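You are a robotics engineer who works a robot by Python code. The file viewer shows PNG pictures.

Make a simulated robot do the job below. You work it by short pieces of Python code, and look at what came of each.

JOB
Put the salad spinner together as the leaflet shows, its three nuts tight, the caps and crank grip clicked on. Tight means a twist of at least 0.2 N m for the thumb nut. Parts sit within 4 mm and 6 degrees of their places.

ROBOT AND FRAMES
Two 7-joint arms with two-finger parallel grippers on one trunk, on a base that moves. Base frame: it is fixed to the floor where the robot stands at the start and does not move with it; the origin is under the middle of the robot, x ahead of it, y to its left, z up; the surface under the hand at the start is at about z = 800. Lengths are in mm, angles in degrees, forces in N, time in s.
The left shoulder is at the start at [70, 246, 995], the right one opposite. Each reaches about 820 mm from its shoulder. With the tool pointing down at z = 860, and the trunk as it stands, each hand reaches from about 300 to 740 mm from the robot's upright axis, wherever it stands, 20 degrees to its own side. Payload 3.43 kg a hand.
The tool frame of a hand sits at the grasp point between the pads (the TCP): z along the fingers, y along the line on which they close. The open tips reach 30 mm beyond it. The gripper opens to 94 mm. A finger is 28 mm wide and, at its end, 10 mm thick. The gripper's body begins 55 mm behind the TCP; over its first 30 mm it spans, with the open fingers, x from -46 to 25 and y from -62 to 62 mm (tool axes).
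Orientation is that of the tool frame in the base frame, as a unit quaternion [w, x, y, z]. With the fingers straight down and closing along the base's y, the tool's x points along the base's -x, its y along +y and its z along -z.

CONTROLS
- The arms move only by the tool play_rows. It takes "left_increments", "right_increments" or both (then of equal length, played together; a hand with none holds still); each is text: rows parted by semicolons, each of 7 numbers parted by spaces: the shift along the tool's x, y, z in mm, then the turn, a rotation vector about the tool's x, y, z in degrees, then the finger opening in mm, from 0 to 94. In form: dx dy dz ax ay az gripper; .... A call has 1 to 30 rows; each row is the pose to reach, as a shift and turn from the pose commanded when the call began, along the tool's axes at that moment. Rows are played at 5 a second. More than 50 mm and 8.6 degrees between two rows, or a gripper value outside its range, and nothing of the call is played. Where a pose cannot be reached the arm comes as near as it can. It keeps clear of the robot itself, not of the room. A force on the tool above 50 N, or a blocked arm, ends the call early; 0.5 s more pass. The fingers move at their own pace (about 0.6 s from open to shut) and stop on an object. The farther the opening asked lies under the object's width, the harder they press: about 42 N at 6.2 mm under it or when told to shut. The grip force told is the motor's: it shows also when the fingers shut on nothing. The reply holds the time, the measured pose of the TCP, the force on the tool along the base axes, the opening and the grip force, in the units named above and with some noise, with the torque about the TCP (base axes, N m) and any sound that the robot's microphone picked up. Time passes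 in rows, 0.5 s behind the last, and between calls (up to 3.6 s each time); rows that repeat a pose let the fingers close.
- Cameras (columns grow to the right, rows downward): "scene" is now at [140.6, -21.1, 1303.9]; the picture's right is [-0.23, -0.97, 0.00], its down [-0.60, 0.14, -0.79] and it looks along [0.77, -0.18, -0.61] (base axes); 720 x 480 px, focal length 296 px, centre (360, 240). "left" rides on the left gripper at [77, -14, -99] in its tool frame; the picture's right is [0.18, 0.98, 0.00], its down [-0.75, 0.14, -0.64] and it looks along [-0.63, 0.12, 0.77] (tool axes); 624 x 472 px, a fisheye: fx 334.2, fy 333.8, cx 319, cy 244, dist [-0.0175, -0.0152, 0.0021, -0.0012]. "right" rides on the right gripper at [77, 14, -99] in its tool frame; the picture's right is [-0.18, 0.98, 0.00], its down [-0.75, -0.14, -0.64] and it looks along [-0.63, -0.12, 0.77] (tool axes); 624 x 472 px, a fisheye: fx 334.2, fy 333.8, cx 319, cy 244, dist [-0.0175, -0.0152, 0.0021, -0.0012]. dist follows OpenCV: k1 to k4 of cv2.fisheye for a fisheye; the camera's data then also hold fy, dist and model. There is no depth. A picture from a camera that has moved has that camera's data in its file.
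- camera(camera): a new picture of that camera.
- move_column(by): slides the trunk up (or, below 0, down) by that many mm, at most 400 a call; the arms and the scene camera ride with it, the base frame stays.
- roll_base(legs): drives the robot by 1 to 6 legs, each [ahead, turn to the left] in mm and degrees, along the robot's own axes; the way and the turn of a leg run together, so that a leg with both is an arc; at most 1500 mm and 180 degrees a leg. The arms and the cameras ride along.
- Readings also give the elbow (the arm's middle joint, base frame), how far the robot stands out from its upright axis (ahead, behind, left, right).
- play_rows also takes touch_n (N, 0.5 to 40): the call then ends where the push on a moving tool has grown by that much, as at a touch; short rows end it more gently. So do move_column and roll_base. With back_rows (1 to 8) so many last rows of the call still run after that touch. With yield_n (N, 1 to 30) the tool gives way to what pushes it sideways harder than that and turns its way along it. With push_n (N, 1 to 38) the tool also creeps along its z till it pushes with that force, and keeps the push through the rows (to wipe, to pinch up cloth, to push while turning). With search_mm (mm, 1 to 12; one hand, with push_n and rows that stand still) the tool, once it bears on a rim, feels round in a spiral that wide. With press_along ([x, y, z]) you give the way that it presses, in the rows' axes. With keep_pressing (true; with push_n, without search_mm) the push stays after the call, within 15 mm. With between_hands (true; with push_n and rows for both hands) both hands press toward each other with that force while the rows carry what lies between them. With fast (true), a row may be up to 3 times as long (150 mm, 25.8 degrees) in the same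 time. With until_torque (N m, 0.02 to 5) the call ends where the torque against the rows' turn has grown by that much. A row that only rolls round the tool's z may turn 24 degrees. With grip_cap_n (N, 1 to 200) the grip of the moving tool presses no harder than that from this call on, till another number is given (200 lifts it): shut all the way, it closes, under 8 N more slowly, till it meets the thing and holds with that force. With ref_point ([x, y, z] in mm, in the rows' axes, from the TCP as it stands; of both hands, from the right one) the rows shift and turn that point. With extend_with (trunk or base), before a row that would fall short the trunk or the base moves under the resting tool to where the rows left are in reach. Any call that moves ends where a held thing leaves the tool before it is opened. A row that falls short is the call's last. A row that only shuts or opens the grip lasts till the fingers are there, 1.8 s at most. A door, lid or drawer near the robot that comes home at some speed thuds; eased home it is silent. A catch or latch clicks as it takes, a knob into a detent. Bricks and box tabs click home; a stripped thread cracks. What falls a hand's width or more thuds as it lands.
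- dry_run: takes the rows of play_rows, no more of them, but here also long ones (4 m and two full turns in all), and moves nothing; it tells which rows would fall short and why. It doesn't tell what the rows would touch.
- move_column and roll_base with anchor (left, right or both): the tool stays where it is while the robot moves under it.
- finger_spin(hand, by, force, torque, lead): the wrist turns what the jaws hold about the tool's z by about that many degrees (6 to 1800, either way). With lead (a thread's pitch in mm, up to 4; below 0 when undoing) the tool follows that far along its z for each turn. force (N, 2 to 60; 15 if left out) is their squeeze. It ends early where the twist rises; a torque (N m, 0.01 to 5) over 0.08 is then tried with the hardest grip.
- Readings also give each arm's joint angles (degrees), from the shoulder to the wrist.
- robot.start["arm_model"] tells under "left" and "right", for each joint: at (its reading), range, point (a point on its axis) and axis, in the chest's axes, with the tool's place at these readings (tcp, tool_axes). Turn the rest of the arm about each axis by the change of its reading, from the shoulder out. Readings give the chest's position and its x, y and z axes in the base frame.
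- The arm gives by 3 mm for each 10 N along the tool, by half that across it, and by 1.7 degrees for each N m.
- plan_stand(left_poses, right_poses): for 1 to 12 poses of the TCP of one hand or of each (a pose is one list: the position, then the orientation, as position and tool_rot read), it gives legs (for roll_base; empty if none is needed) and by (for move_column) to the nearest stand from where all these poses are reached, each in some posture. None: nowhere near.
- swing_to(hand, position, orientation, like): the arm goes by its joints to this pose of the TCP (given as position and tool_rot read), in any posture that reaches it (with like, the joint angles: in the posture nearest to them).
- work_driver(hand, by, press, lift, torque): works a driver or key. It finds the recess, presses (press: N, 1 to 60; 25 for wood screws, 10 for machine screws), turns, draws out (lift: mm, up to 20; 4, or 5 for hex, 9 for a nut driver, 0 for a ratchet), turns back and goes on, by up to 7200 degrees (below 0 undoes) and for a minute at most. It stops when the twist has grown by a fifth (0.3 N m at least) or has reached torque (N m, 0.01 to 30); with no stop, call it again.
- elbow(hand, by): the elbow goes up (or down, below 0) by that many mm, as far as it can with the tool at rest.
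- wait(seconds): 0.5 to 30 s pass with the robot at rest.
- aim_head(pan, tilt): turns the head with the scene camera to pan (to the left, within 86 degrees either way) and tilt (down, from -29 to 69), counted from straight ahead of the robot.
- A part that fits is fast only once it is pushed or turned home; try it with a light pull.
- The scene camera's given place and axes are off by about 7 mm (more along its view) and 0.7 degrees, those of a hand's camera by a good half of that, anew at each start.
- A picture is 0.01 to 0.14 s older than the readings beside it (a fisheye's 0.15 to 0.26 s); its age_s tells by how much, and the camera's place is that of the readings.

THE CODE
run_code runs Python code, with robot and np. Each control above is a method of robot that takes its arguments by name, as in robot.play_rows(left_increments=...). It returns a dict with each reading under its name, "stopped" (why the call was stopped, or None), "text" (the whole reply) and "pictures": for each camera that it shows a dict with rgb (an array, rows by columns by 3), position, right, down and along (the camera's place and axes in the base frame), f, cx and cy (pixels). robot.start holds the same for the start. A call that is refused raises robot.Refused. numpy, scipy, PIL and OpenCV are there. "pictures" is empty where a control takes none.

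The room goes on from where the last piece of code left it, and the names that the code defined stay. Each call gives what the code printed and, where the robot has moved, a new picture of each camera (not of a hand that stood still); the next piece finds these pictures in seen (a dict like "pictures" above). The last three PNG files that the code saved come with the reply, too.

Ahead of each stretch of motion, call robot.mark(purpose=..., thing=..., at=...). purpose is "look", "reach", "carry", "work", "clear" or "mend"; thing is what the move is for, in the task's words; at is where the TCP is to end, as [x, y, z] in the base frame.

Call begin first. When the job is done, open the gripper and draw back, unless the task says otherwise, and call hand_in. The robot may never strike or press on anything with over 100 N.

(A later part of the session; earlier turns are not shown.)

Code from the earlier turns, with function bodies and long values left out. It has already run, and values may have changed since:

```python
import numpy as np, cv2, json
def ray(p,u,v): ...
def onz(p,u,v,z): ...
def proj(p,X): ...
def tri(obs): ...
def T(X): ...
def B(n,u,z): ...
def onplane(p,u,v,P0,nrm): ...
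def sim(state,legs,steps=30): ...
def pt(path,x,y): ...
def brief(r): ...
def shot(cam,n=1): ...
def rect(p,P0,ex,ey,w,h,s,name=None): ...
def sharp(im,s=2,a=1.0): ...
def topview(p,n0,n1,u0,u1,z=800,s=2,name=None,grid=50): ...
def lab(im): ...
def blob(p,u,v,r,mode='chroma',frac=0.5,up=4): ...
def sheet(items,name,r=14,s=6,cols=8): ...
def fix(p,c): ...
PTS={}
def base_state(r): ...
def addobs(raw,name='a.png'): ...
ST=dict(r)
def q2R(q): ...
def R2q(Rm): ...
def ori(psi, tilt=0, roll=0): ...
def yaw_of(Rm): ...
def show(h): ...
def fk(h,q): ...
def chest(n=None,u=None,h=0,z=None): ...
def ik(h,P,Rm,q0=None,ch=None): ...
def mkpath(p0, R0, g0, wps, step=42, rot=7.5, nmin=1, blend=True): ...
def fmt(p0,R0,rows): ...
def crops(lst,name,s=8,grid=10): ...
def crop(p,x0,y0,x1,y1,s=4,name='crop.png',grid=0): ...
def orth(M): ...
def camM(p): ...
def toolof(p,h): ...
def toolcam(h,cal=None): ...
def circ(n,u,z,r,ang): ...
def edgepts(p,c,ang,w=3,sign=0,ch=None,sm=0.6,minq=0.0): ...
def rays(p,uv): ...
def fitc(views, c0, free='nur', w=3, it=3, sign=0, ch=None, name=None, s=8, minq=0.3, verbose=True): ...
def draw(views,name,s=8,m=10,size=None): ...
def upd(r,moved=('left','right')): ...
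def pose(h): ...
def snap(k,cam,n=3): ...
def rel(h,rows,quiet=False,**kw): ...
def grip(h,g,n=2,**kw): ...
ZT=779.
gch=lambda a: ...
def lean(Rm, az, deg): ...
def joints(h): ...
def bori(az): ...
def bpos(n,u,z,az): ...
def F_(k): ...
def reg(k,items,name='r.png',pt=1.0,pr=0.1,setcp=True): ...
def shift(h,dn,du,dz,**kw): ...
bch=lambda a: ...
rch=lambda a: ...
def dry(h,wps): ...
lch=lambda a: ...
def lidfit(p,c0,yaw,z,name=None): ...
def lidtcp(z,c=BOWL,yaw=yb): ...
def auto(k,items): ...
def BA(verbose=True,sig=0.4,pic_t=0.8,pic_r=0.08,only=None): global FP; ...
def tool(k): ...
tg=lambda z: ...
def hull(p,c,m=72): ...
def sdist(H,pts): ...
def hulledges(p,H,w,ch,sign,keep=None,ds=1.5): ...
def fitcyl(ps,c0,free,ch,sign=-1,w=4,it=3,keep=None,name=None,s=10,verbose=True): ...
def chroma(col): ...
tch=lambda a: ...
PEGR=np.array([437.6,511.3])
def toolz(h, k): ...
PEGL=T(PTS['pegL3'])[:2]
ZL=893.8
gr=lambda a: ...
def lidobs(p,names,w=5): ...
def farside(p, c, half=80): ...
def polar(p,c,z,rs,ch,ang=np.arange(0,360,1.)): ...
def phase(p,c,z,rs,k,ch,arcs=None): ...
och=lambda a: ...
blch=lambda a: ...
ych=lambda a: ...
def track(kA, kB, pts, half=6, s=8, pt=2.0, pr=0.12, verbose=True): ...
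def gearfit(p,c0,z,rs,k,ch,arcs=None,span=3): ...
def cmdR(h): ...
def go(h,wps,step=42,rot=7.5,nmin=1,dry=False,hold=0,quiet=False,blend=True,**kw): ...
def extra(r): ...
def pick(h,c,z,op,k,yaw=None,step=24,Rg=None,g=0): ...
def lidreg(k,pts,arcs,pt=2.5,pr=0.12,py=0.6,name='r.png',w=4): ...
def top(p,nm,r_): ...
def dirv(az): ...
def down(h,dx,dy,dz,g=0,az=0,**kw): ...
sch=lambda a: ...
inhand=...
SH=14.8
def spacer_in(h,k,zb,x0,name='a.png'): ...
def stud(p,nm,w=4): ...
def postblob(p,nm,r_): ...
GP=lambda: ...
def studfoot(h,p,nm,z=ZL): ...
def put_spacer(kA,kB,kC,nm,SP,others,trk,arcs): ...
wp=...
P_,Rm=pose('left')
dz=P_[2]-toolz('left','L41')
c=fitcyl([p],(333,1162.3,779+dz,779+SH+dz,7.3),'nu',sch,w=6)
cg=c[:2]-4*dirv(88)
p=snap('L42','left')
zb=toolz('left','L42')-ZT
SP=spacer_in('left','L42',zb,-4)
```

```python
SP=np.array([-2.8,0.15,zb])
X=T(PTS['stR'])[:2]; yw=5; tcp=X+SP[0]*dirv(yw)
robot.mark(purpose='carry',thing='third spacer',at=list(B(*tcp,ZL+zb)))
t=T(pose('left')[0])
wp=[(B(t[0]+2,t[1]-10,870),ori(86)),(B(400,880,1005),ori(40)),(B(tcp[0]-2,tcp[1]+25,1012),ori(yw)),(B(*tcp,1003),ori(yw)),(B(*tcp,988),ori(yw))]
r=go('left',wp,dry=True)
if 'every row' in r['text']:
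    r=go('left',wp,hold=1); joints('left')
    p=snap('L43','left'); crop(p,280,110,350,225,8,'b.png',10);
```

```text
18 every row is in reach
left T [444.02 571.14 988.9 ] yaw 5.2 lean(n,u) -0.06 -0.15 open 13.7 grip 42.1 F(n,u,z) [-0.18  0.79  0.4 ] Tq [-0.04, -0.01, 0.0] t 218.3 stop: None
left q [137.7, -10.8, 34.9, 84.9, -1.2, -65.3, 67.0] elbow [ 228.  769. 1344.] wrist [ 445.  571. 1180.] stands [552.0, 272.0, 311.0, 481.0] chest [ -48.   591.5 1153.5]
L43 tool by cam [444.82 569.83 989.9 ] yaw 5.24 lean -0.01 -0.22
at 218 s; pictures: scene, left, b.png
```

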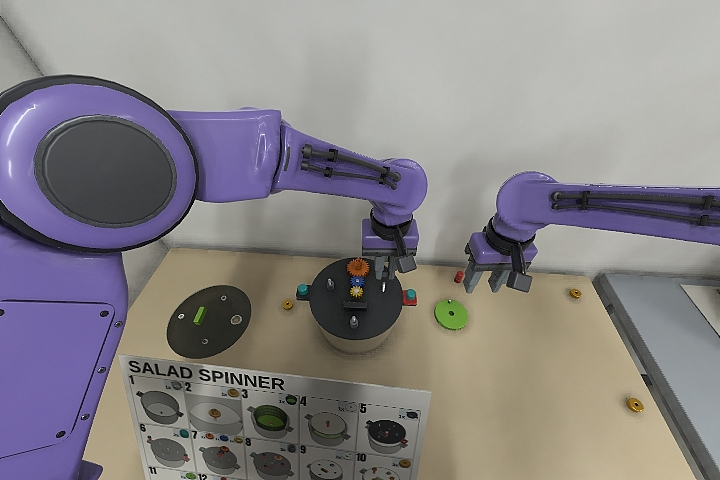

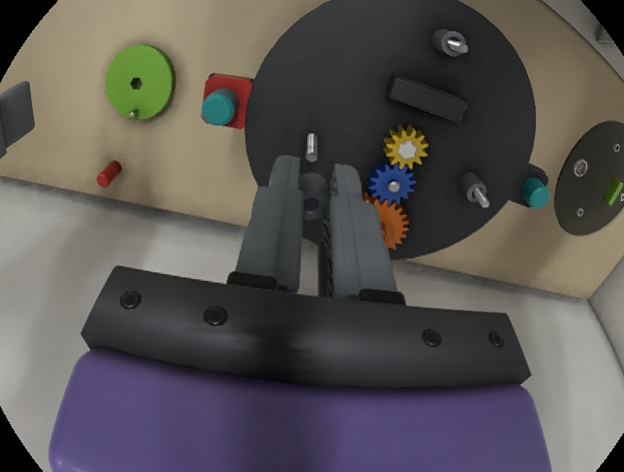

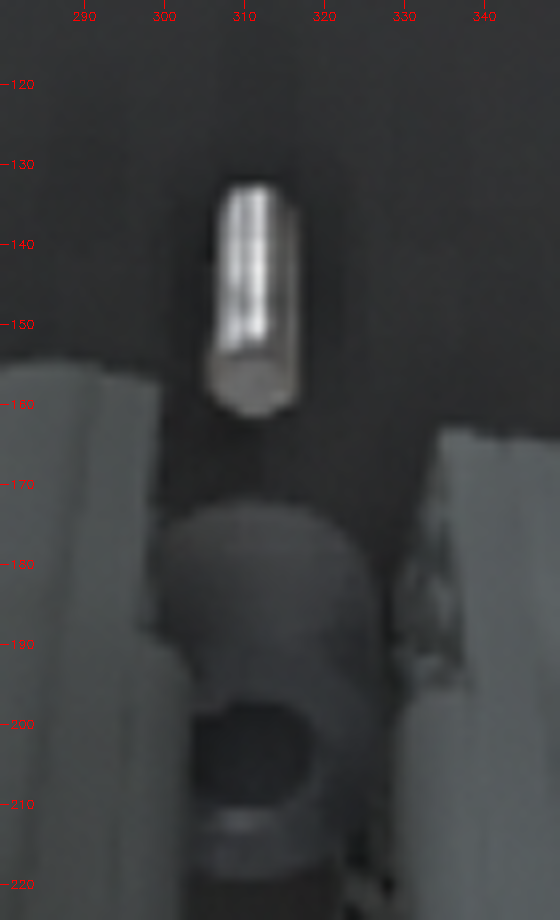

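```python
v=onz(toolcam('left'),310.8,203.8,zb-SH); e=onz(toolcam('left'),311,172,zb); print(v,e,e[0]-7.2)
SP=np.array([(v[0]+e[0]-7.2)/2,0.15,zb])
put_spacer('L43','L44','L45','stR',SP,[postblob(p,'post1',10),postblob(p,'hex',13)],GP()[:2]+[(B(*PEGL,909),12),(B(*PEGR,909),12),('stL',4),('stN',4),('cvB',14),('ghole',10),('red',12)],[(-80,-45),(20,70),(110,160),(-160,-110)])
```

```text
[-2.56  0.18 20.03] [ 4.87 -1.24 34.83] -2.3314611935346905
lidreg L43 pt res px [-0.2, 0.0, 0.1, 0.3, 0.6, 0.7] edge mad 0.14 50 tool [445.65 569.52 991.75] shift [ 0.83 -0.31  1.86] dyaw 0.38
stud in tool [-2.8  -0.14 67.43]
L44 tool by cam [445.43 569.24 962.91] yaw 5.26 lean -0.12 -0.07
track L43 L44 8 pts, max res px 0.92 tool [446.73 569.25 962.8 ]
[-1.88  0.13 38.47] [-2.33 -0.25 38.47] [-2.45  0.15 34.83]
left T [445.61 568.8  929.8 ] yaw 5.2 lean(n,u) -0.06 -0.15 open 13.7 grip 41.8 F(n,u,z) [-0.07  0.07  1.6 ] Tq [-0.03, -0.01, 0.0] t 222.2 stop: stopped in row 10 (left hand): the force on the tool changed by as much as was asked; the commanded pose now lies on the row's line, as far along as the tool got
L45 tool by cam [444.9  569.1  929.98] yaw 5.19 lean -0.07 -0.07
spacer bottom z 895.0565733962533
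at 222 s; pictures: scene, left, r.png, a.png, b.png
```

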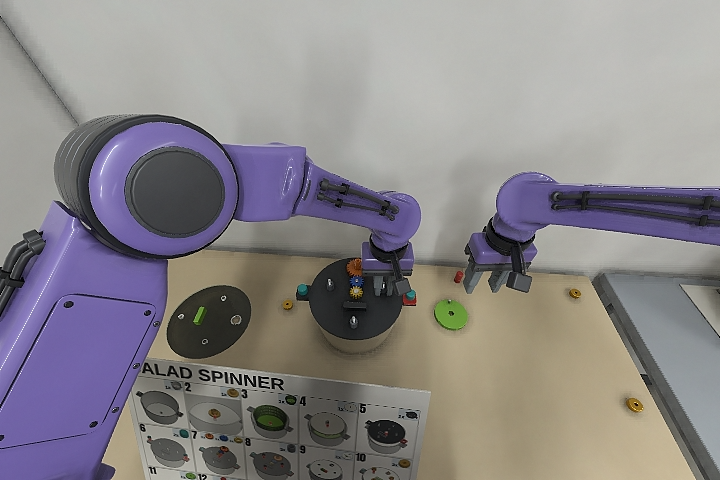

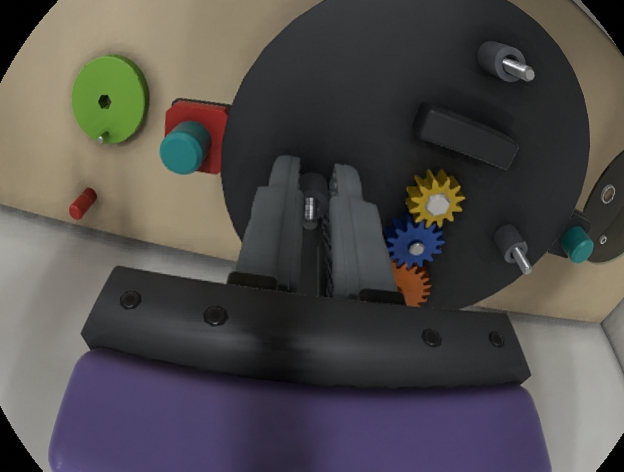

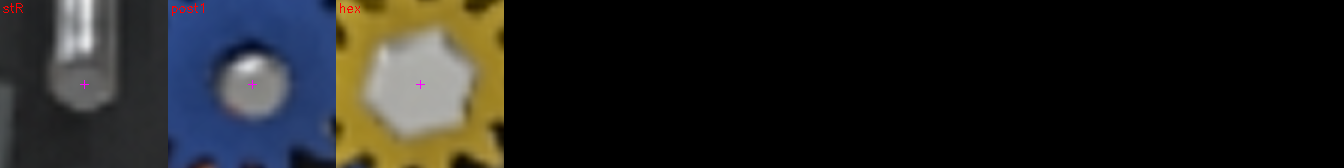

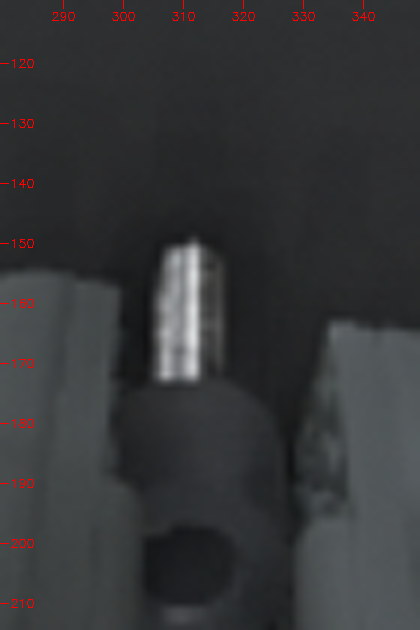

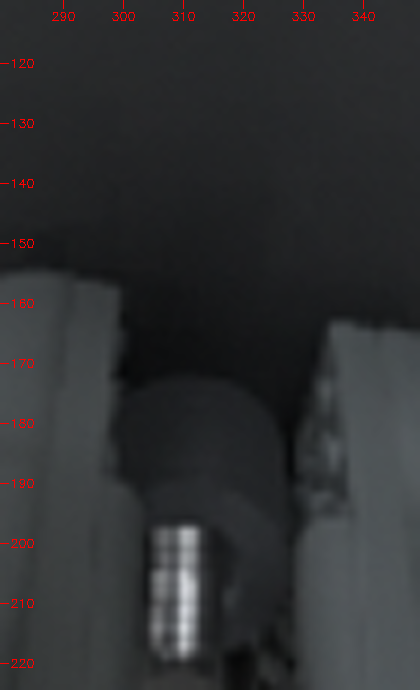

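```python
robot.mark(purpose='clear',thing='third spacer',at=list(B(446,572,985)))
grip('left',28,1,quiet=True); P_,Rm=pose('left')
robot.mark(purpose='reach',thing='cover',at=list(B(401,1009,815)))
wp=[(P_+[0,0,50],ori(5),30),(B(435,700,1000),ori(-20),45),(B(405,970,930),ori(-78),62),(B(401,1009,885),ori(-88.8),64),(B(401,1009,862),ori(-88.8),64)]
r=go('left',wp,hold=1); joints('left')
p=snap('L46','left'); crop(p,140,40,500,300,3.6,'a.png',20)
S10=snap('S10','scene'); crop(S10,285,245,430,350,7,'b.png',10);
```

```text
left T [ 399.91 1010.7   861.7 ] yaw -88.9 lean(n,u) 0.21 -0.09 open 64.0 grip 0.0 F(n,u,z) [ 0.38 -0.87 -0.1 ] Tq [0.01, -0.0, 0.01] t 226.5 stop: None
left q [138.5, 64.5, 13.3, 105.0, -59.2, -65.6, -47.9] elbow [ 129. 1097. 1230.] wrist [ 400. 1011. 1051.] stands [536.0, 272.0, 579.0, 482.0] chest [ -47.8  590.2 1152.6]
L46 tool by cam [ 400.12 1011.19  860.55] yaw -88.97 lean 0.22 -0.29
at 227 s; pictures: scene, left, a.png, b.png
```

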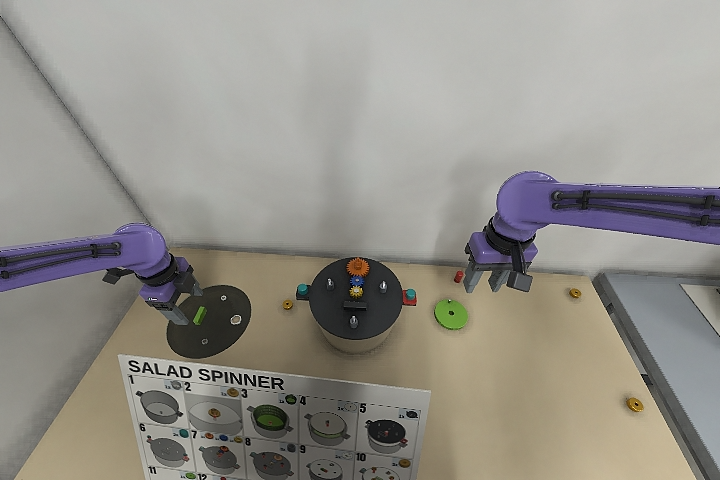

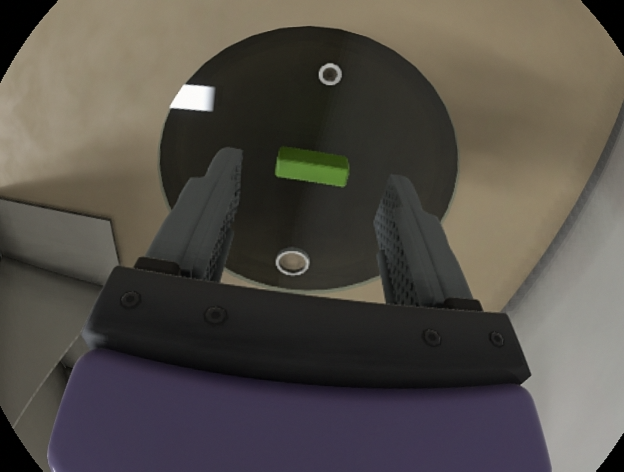

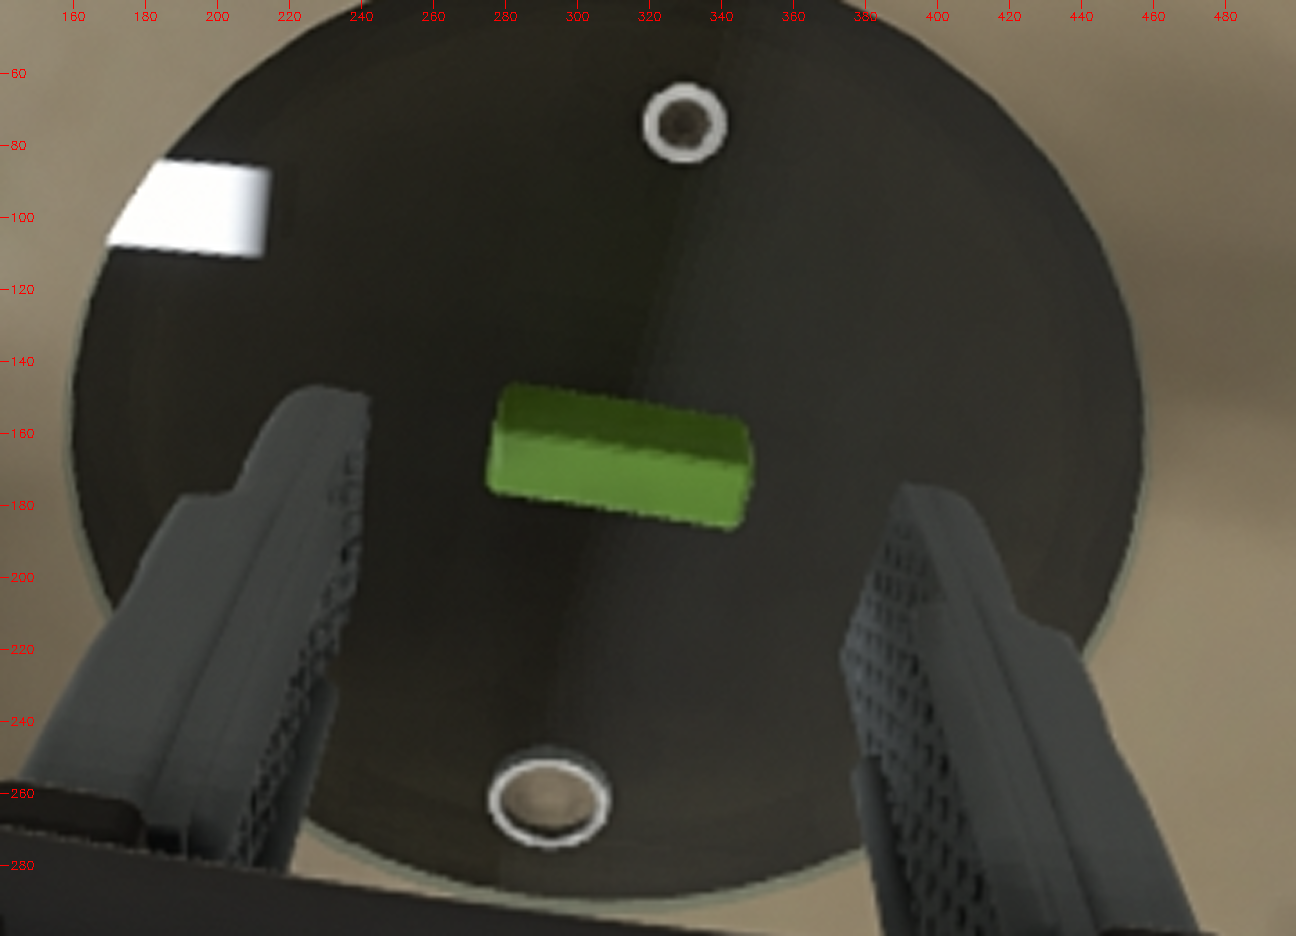

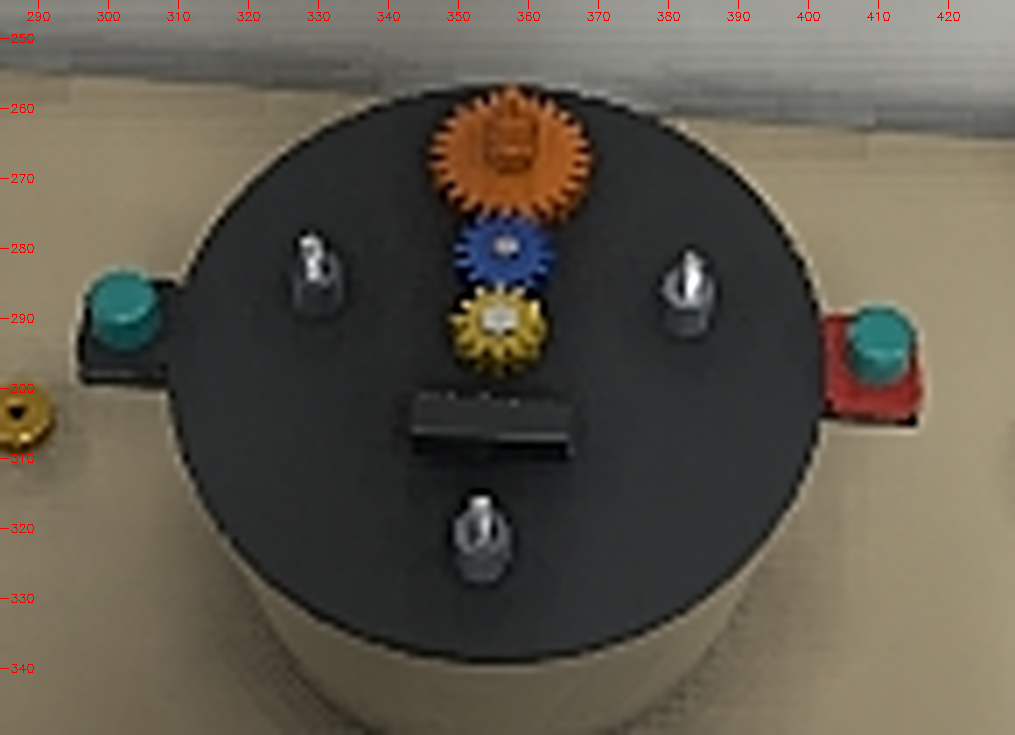

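```python
import inspect
p=F_('L46'); crop(p,0,0,624,472,2,'a.png',50)
```

```text
at 227 s; pictures: a.png
```

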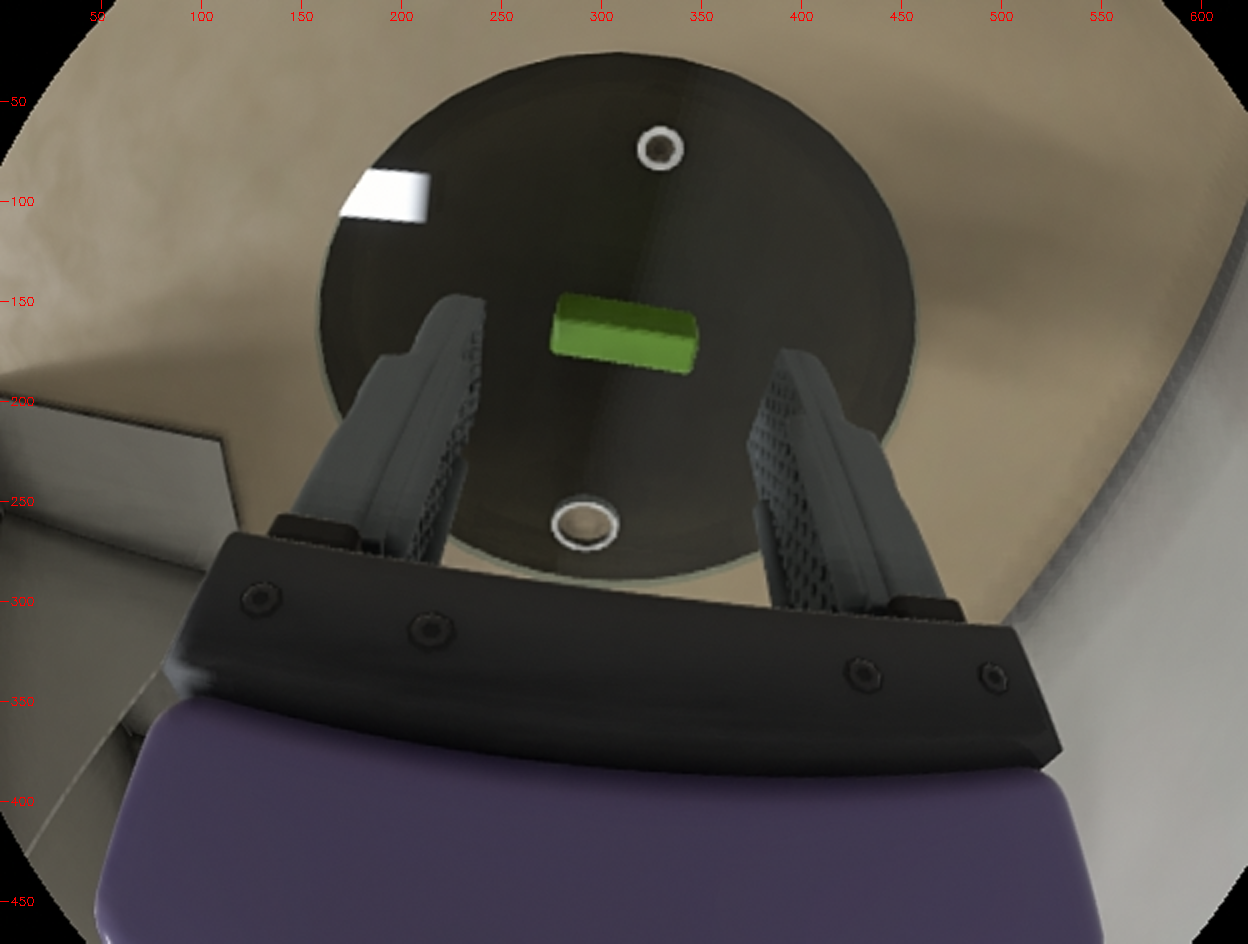

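```python
p=F_('L46'); print('tool',T(tool('L46')[0]), T(np.array(ST['left_position'])))
zc=782.5
for uv in [(329.7,74),(292,262.5)]: print(T(onz(p,*uv,zc)))
for z in (794,796.5,799):
    print(z,[T(onz(p,*uv,z))[:2].tolist() for uv in [(277,159),(349,168),(345,187),(275,176)]])
print('foot',[T(onz(p,*uv,zc))[:2].tolist() for uv in [(280,146),(346.5,155.5)]])
crops([(p,265,135,95,60),(p,310,55,40,40),(p,270,240,45,45)],'a.png',s=8)
c=fitc([(p,[(130,240),(300,420)][0:1]+[(20,130),(-20,20)])],(401.5,981,zc,97),'nur',w=5,name='b.png')
```

```text
tool [ 400.12 1011.19  860.55] [ 399.91 1010.7   861.7 ]
[ 400.8  1053.71  782.5 ]
[403.41 918.31 782.5 ]
794 [[382.049342188044, 1003.8979644275378], [421.93693626608024, 1006.1984938223741], [422.7888114053282, 993.767645885662], [382.451064461568, 993.1013373057825]]
796.5 [[382.1179996598149, 1005.129118856368], [421.402606670958, 1007.394870784572], [422.2416038790232, 995.1519419417438], [382.51364903420773, 994.4957060540261]]
799 [[382.1866571315858, 1006.3602732851982], [420.8682770758356, 1008.5912477467698], [421.69439635271834, 996.5362379978257], [382.57623360684767, 995.8900748022699]]
foot [[382.2139384651718, 1006.8338104804438], [420.91226501826617, 1008.3916740057049]]
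circle [402.19 984.53 782.5   94.68] mad px 0.17 n 52
at 227 s; pictures: a.png, b.png
```

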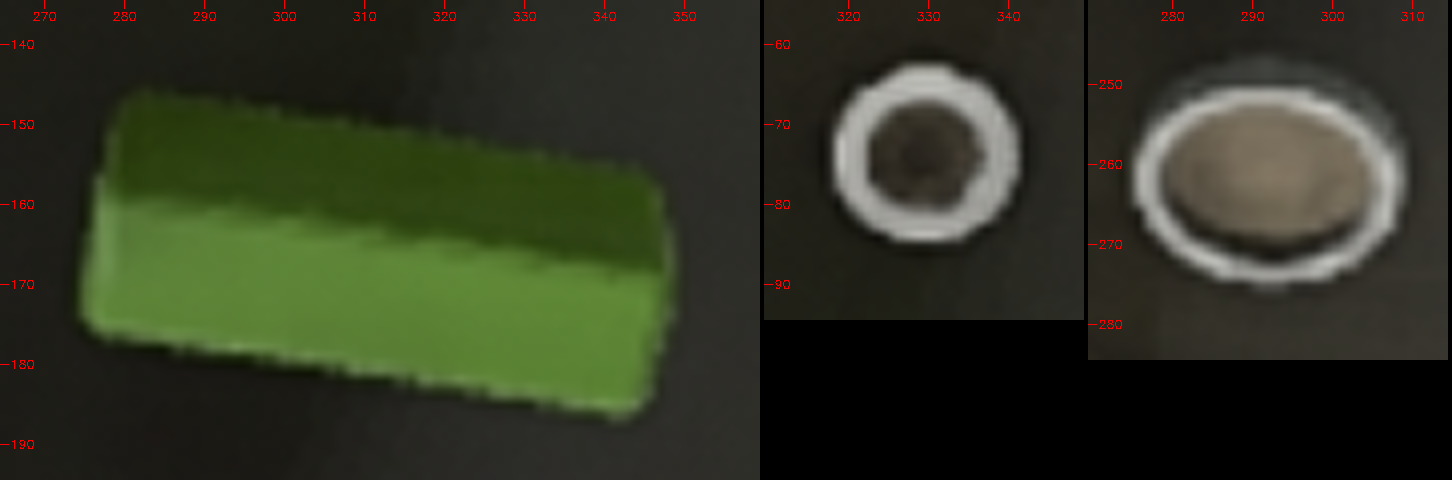

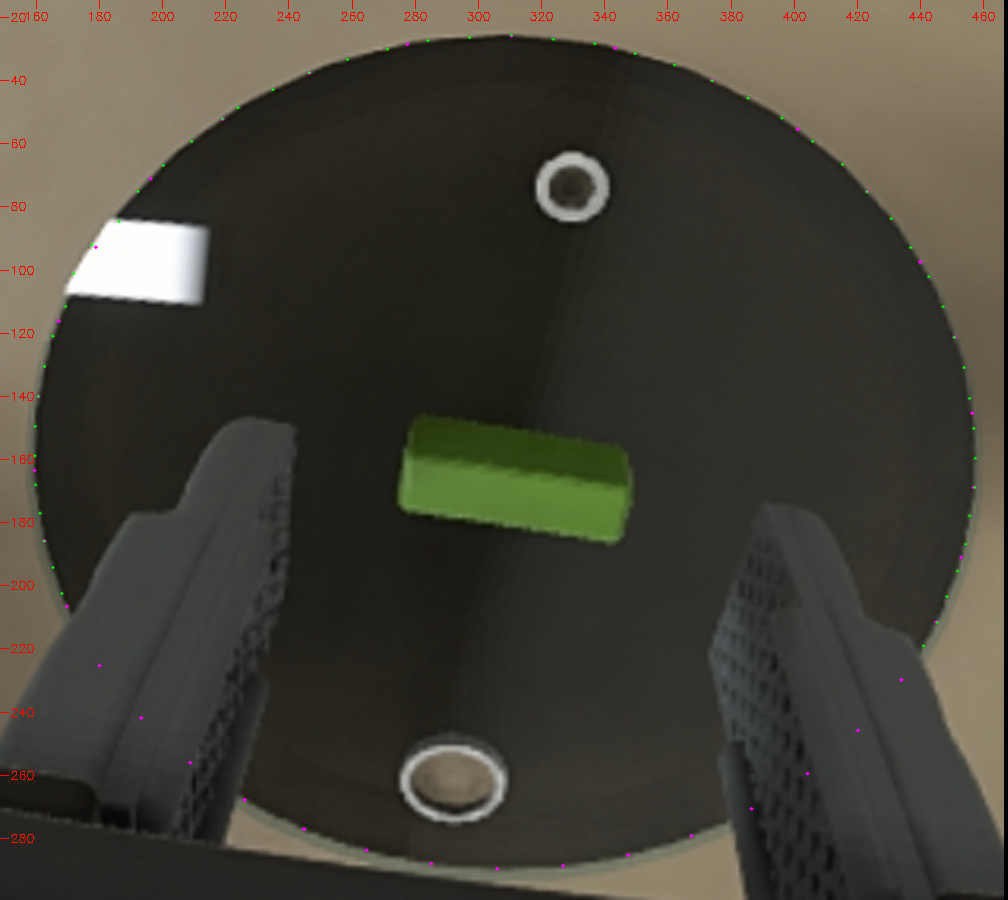

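```python
robot.mark(purpose='reach',thing='cover',at=B(401.8,1001,815.5).tolist())
p=pick('left',(401.8,1001),815.3,56,'L47',yaw=-88.8)
show('left'); crop(p,0,0,624,472,2,'a.png',50)
```

```text
left T [401.93 999.56 815.7 ] yaw -88.9 lean(n,u) -0.15 -0.06 open 39.2 grip 41.9 F(n,u,z) [ 0.84 -0.18  1.1 ] Tq [0.27, -0.16, 0.01] t 228.8 stop: None
L47 tool by cam [ 402.3  1000.18  815.19] yaw -89.02 lean -0.12 -0.02
left T [ 402.3  1000.18  815.19] yaw -89.0 lean(n,u) -0.12 -0.02 open 39.2 grip 41.9 F(n,u,z) [ 0.84 -0.18  1.1 ] Tq [0.27, -0.16, 0.01] t 228.8 stop: None
at 229 s; pictures: scene, left, a.png
```

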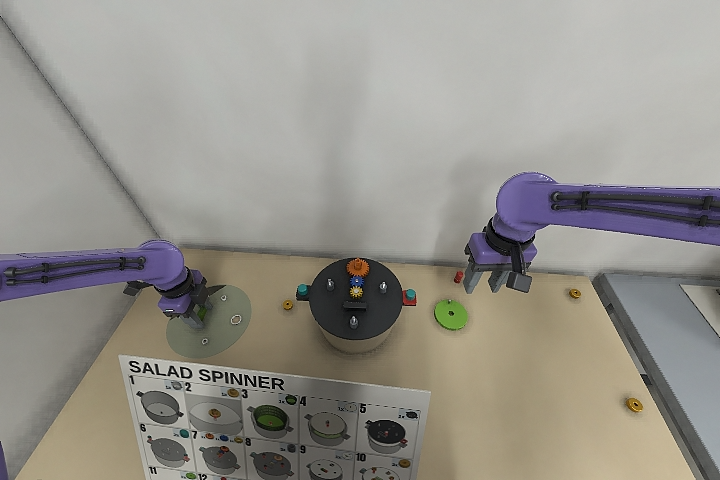

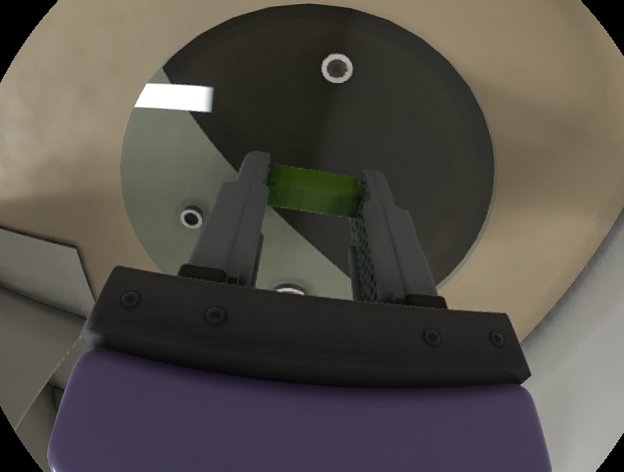

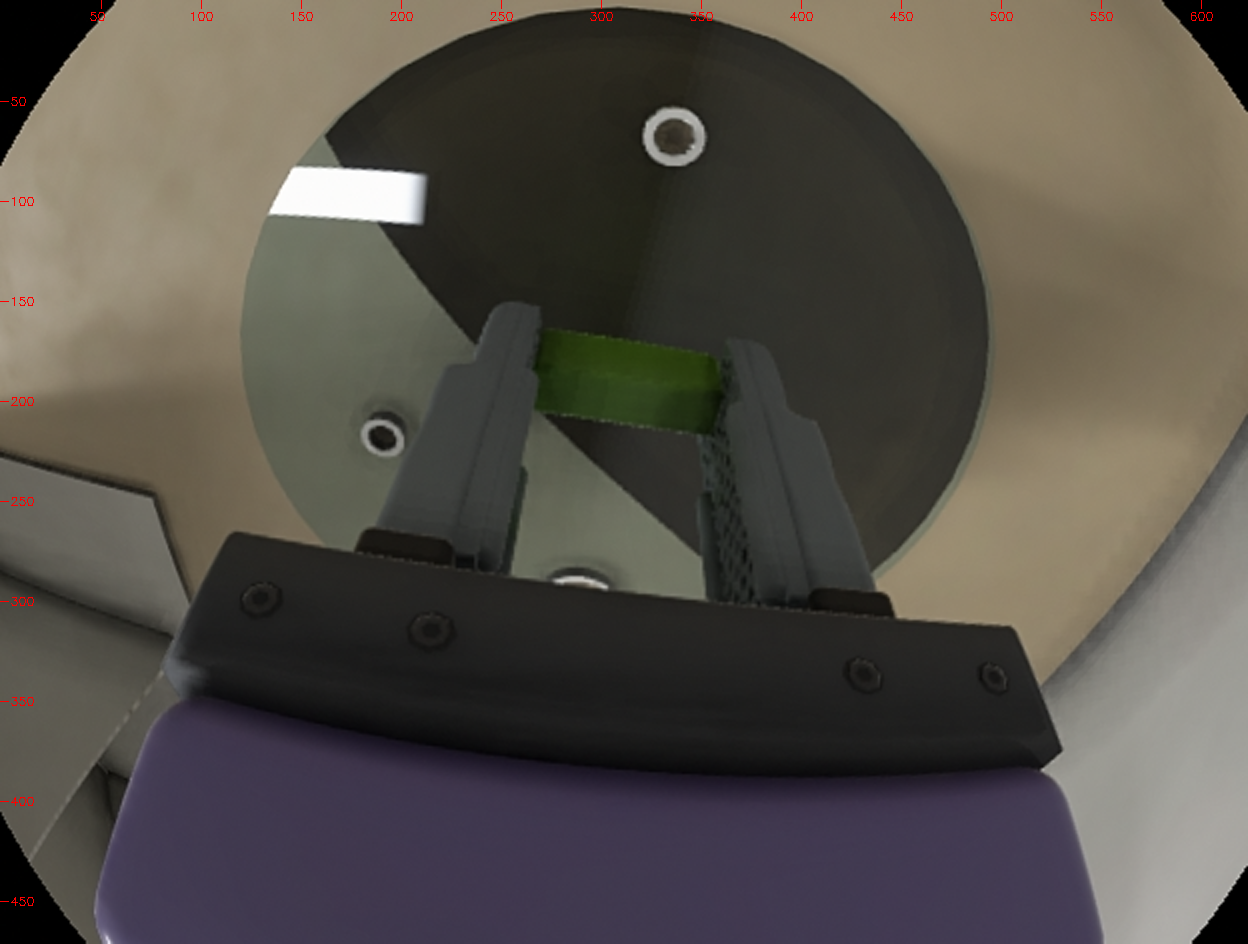

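```python
p=F_('L47'); P_,Rm=tool('L47')
out={}
for nm,uv in [('cvL',(336.8,67.8)),('cvN',(191,217.5))]:
    X=T(onz(p,*uv,zc)); 
    c1=fitc([(p,None)],(X[0],X[1],zc,6),'nur',w=2,sign=-1,ch=gr,name='a_%s.png'%nm,s=12)
    c2=fitc([(p,None)],(X[0],X[1],zc,3.7),'nur',w=2,sign=1,ch=gr,name=None,s=12)
    out[nm]=(c1[:3]+c2[:3])/2; print(nm,out[nm],Rm.inv().apply(B(*out[nm])-P_))
v=out['cvN']-out['cvL']; print('L->N len',np.linalg.norm(v),'az',np.degrees(np.arctan2(v[1],v[0])))
v=T(PTS['stR'])-T(PTS['stN']); print('stN->stR len',np.linalg.norm(v),'az',np.degrees(np.arctan2(v[1],v[0])))
print({k:T(v).round(1).tolist() for k,v in PTS.items()})
```

```text
circle [ 401.33 1053.91  782.5     6.05] mad px 0.12 n 90
circle [ 401.27 1053.9   782.5     3.88] mad px 0.14 n 90
cvL [ 401.3  1053.91  782.5 ] [53.74 -0.02 32.68]
circle [345.33 969.57 782.5    5.92] mad px 0.10 n 90
circle [345.27 969.61 782.5    3.87] mad px 0.08 n 90
cvN [345.3  969.59 782.5 ] [-29.61 -57.44  32.82]
L->N len 101.2198040311708 az -123.58840228801361
stN->stR len 101.89370587777394 az -32.478968082489196
{'cFL': [21.6, 1197.2, 770.7], 'cFR': [25.3, -4.7, 776.5], 'cap': [67.7, 50.5, 789.0], 'green': [464.6, 394.3, 784.9], 'lfL': [63.7, 931.1, 785.9], 'lfR': [56.7, 513.9, 782.5], 'lfTR': [205.9, 510.3, 1043.1], 'nut1': [293.9, 50.0, 785.3], 'nut2': [556.2, 64.4, 784.0], 'red': [573.4, 363.3, 796.3], 'rtab': [302.0, 300.8, 787.8], 'tabhole': [69.6, 300.3, 789.0], 'teal1': [299.0, 154.3, 785.9], 'teal2': [481.7, 52.2, 785.8], 'blue': [414.1, 1152.0, 784.3], 'cvB': [403.7, 916.7, 781.0], 'cvF': [460.2, 970.9, 781.5], 'cvL': [400.4, 1053.9, 781.0], 'ghole': [465.3, 394.9, 789.4], 'nut3': [454.3, 800.7, 783.4], 'sp1': [497.1, 793.4, 787.6], 'sp2': [333.1, 1162.9, 786.7], 'yellow': [568.3, 924.6, 782.6], 'conetop':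 [208.0, 97.1, 799.7], 'nut1h': [293.6, 49.5, 791.2], 'cvN': [344.6, 968.5, 781.5], 'pegL': [428.2, 742.4, 902.0], 'pintop': [431.2, 625.5, 800.2], 'sp3': [332.7, 796.9, 787.1], 'bhole': [163.6, 1061.9, 781.9], 'pegL2': [428.8, 741.7, 903.9], 'pegR2': [437.1, 512.1, 903.9], 'hex': [434.6, 626.5, 905.2], 'pegL3': [429.5, 741.9, 903.4], 'pegR3': [438.6, 510.9, 902.0], 'post1': [460.6, 627.4, 906.6], 'post2': [498.9, 628.8, 906.6], 'stL': [444.1, 684.4, 924.4], 'stN': [362.5, 624.0, 924.3], 'stR': [448.5, 569.3, 924.3]}
at 229 s; pictures: a_cvL.png, a_cvN.png
```

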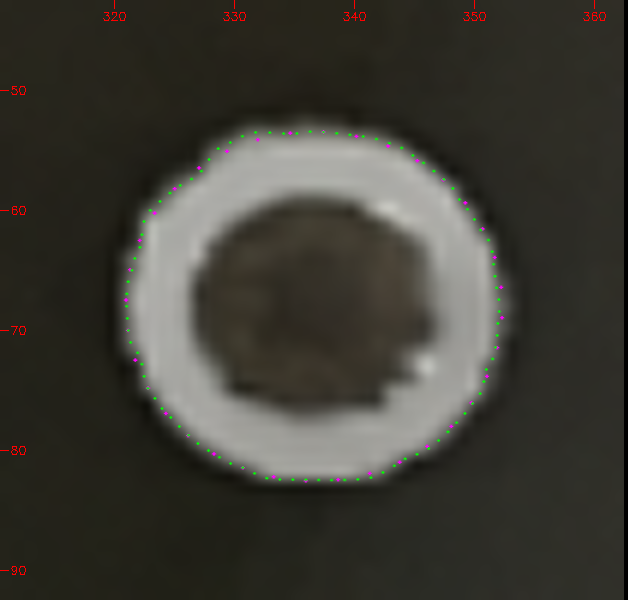

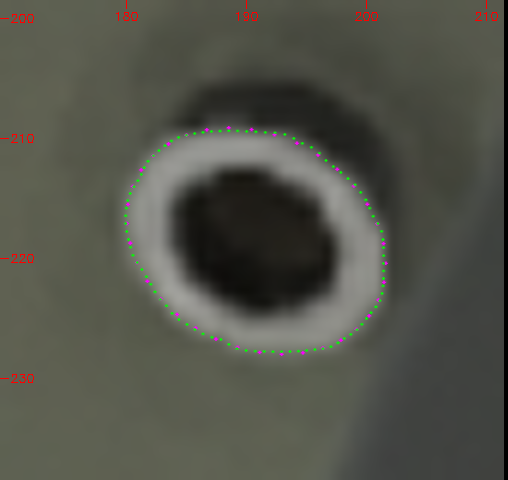

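```python
HL={'cvL':np.array([53.9,0.0,33.3]),'cvN':np.array([-29.9,-57.7,33.4])}
robot.mark(purpose='carry',thing='cover',at=B(416.4,626,946).tolist())
go('left',[(B(402.3,1000,860),ori(-87),0),(B(404,965,975),ori(-62),0),(B(411,800,998),ori(-25),0),(B(416.4,626,984),ori(2.1),0)],hold=1)
p=snap('L48','left'); crop(p,0,0,624,472,2,'a.png',50)
```

```text
left T [417.15 625.64 985.3 ] yaw 2.0 lean(n,u) 0.11 0.04 open 39.2 grip 41.8 F(n,u,z) [ 0.09  0.35 -1.6 ] Tq [-0.01, 0.0, 0.01] t 232.5 stop: None
L48 tool by cam [416.32 625.08 984.18] yaw 2.12 lean 0.12 0.05
at 232 s; pictures: scene, left, a.png
```

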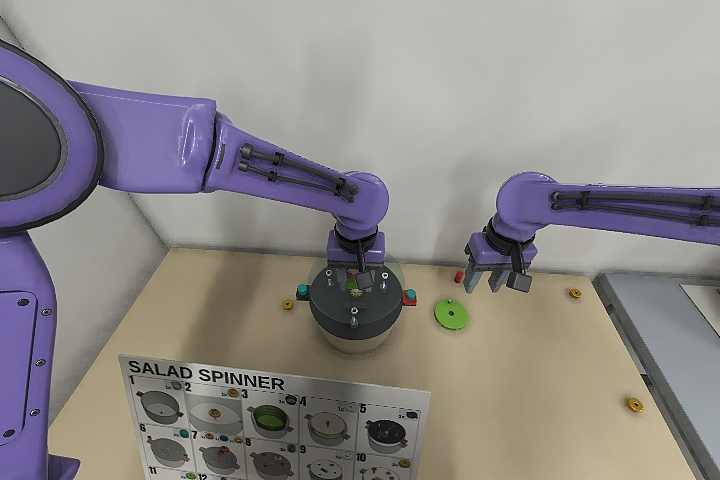

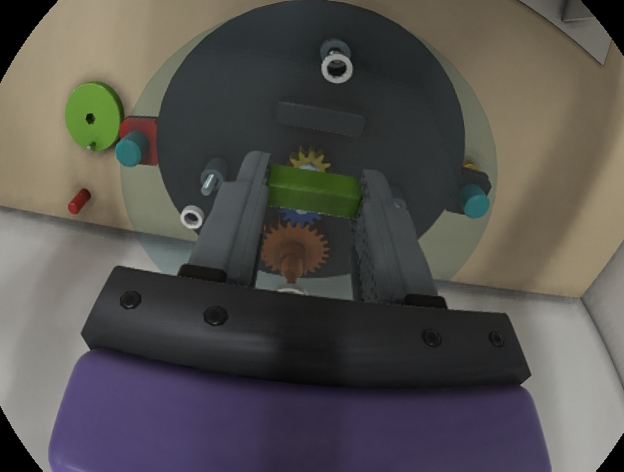

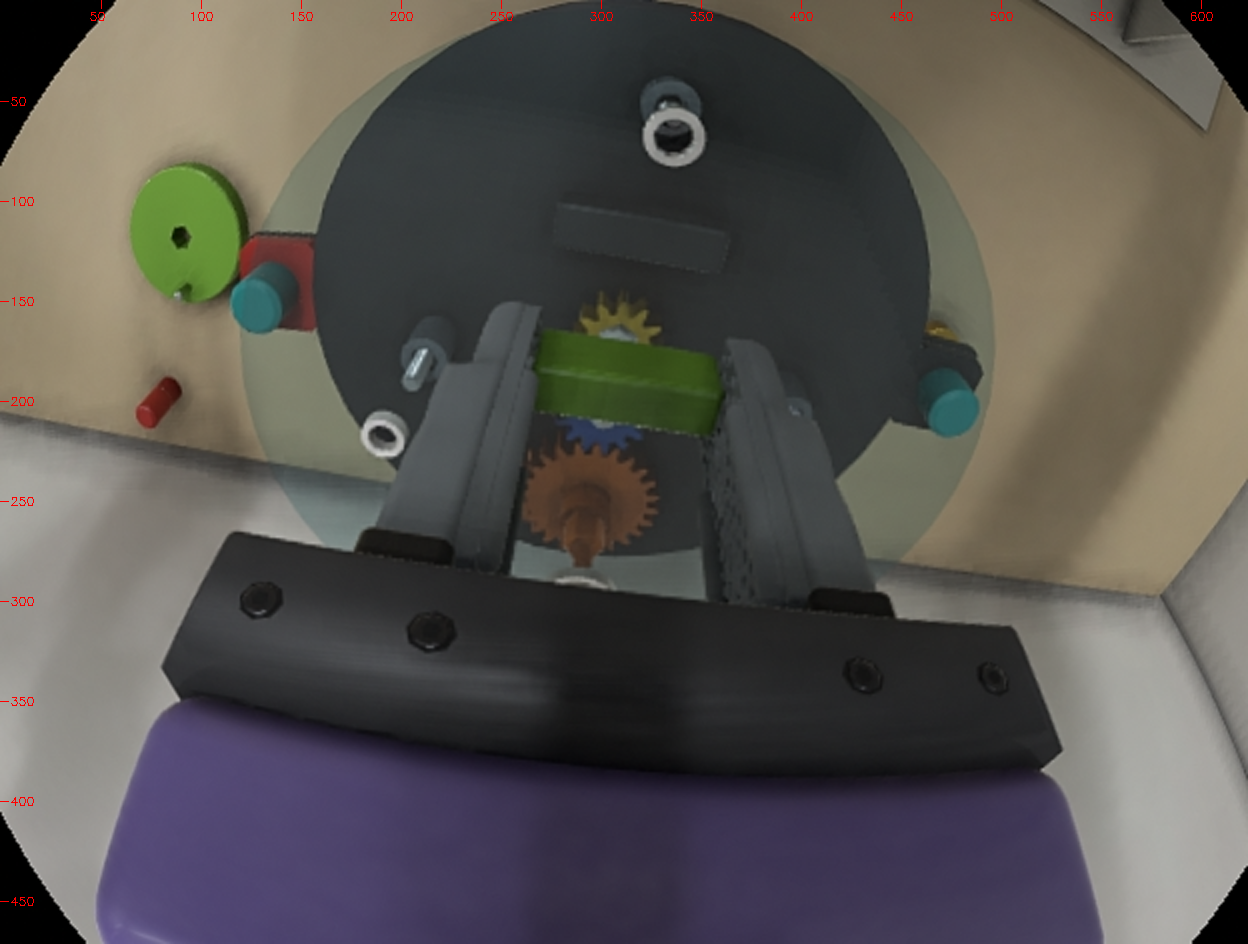

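```python
print(proj(p,[PTS['stR'],PTS['stN'],PTS['stL'],B(498.9,628.8,935)]))
crops([(p,185,155,45,80),(p,315,32,45,55),(p,272,240,45,60)],'a.png',s=10)
```

```text
[[205.29 191.85]
 [335.26  59.02]
 [399.09 220.67]
 [290.68 282.06]]
at 232 s; pictures: a.png
```

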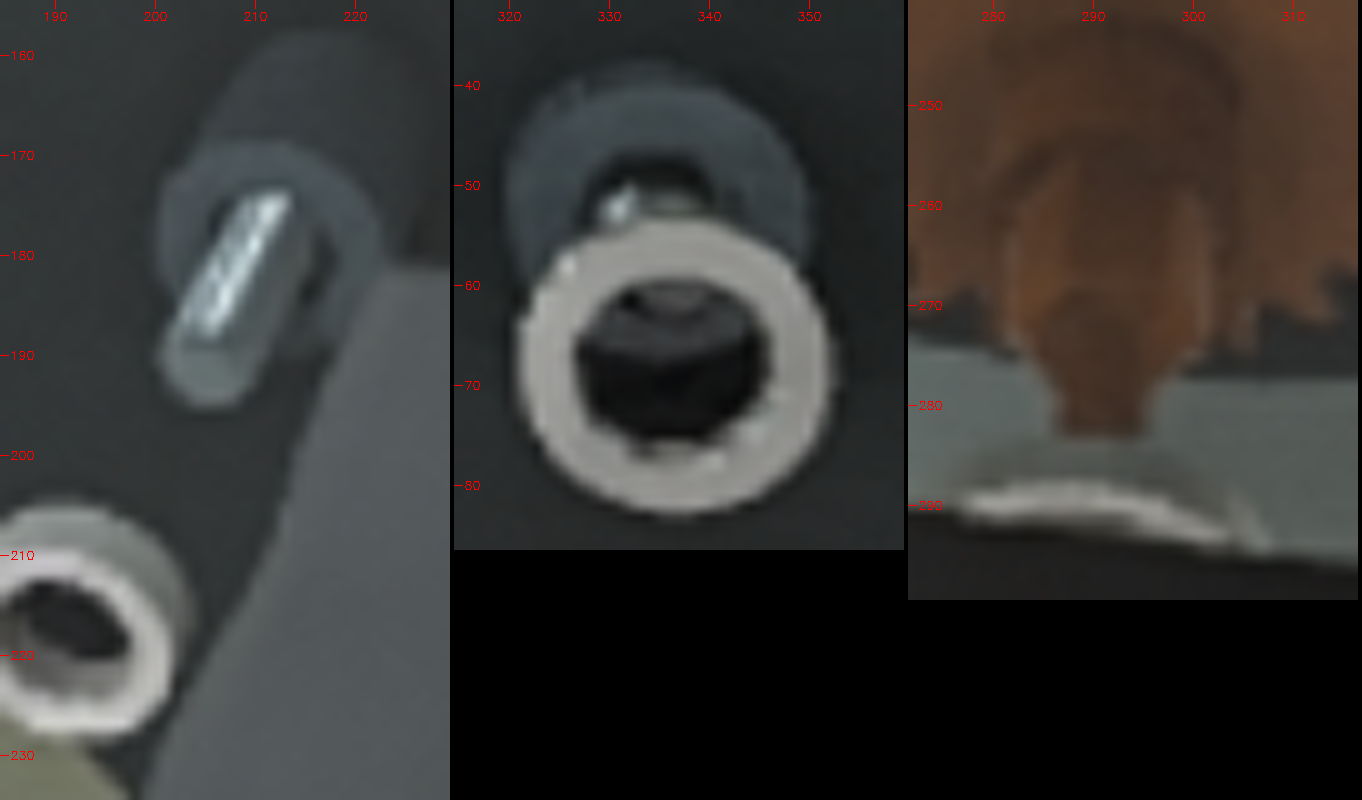

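```python
p=lidreg('L48',[('stR',(204.6,191.4)),('stN',(336.1,59.0))],[(20,50),(115,250),(290,330)])
def cover_err(k):
    p=F_(k); P_,Rm=tool(k); E={}
    for nm,st in [('cvL','stN'),('cvN','stR')]:
        X=T(P_+Rm.apply(HL[nm]))
        c1=fitc([(p,None)],(X[0],X[1],X[2],6),'nur',w=1.5,sign=-1,ch=gr,verbose=False)
        E[nm]=T(PTS[st])[:2]-c1[:2]; print(nm,'pred',X,'fit',c1.round(2),'stud - hole',E[nm].round(2))
    return E
E=cover_err('L48')
```

```text
lidreg L48 pt res px [0.7, 0.5, 0.2, 0.1] edge mad 0.17 51 tool [416.52 624.92 983.57] shift [ 0.2  -0.16 -0.61] dyaw 0.19
cvL pred [362.7  622.74 950.2 ] fit [363.   622.8  950.2    6.09] stud - hole [-0.47  1.2 ]
cvN pred [448.76 568.46 950.23] fit [449.13 568.52 950.23   5.97] stud - hole [-0.64  0.76]
at 232 s; pictures: r.png
```

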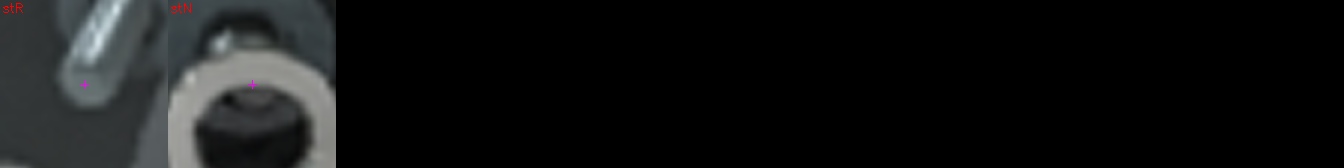

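```python
down('left',0.55,1.0,18.5,g=0,az=0.2)
p=snap('L49','left')
print(proj(p,[PTS['stR'],PTS['stN']]))
crops([(p,175,175,50,60),(p,315,35,45,55),(p,265,250,55,50)],'a.png',s=9)
```

```text
left T [416.45 625.82 965.2 ] yaw 1.8 lean(n,u) 0.11 0.04 open 39.2 grip 41.7 F(n,u,z) [-0.34  0.23 -1.8 ] Tq [-0.01, 0.04, -0.01] t 233.7 stop: None
L49 tool by cam [415.03 625.78 964.53] yaw 1.96 lean 0.14 0.14
[[194.38 213.3 ]
 [334.92  67.74]]
at 234 s; pictures: scene, left, a.png
```

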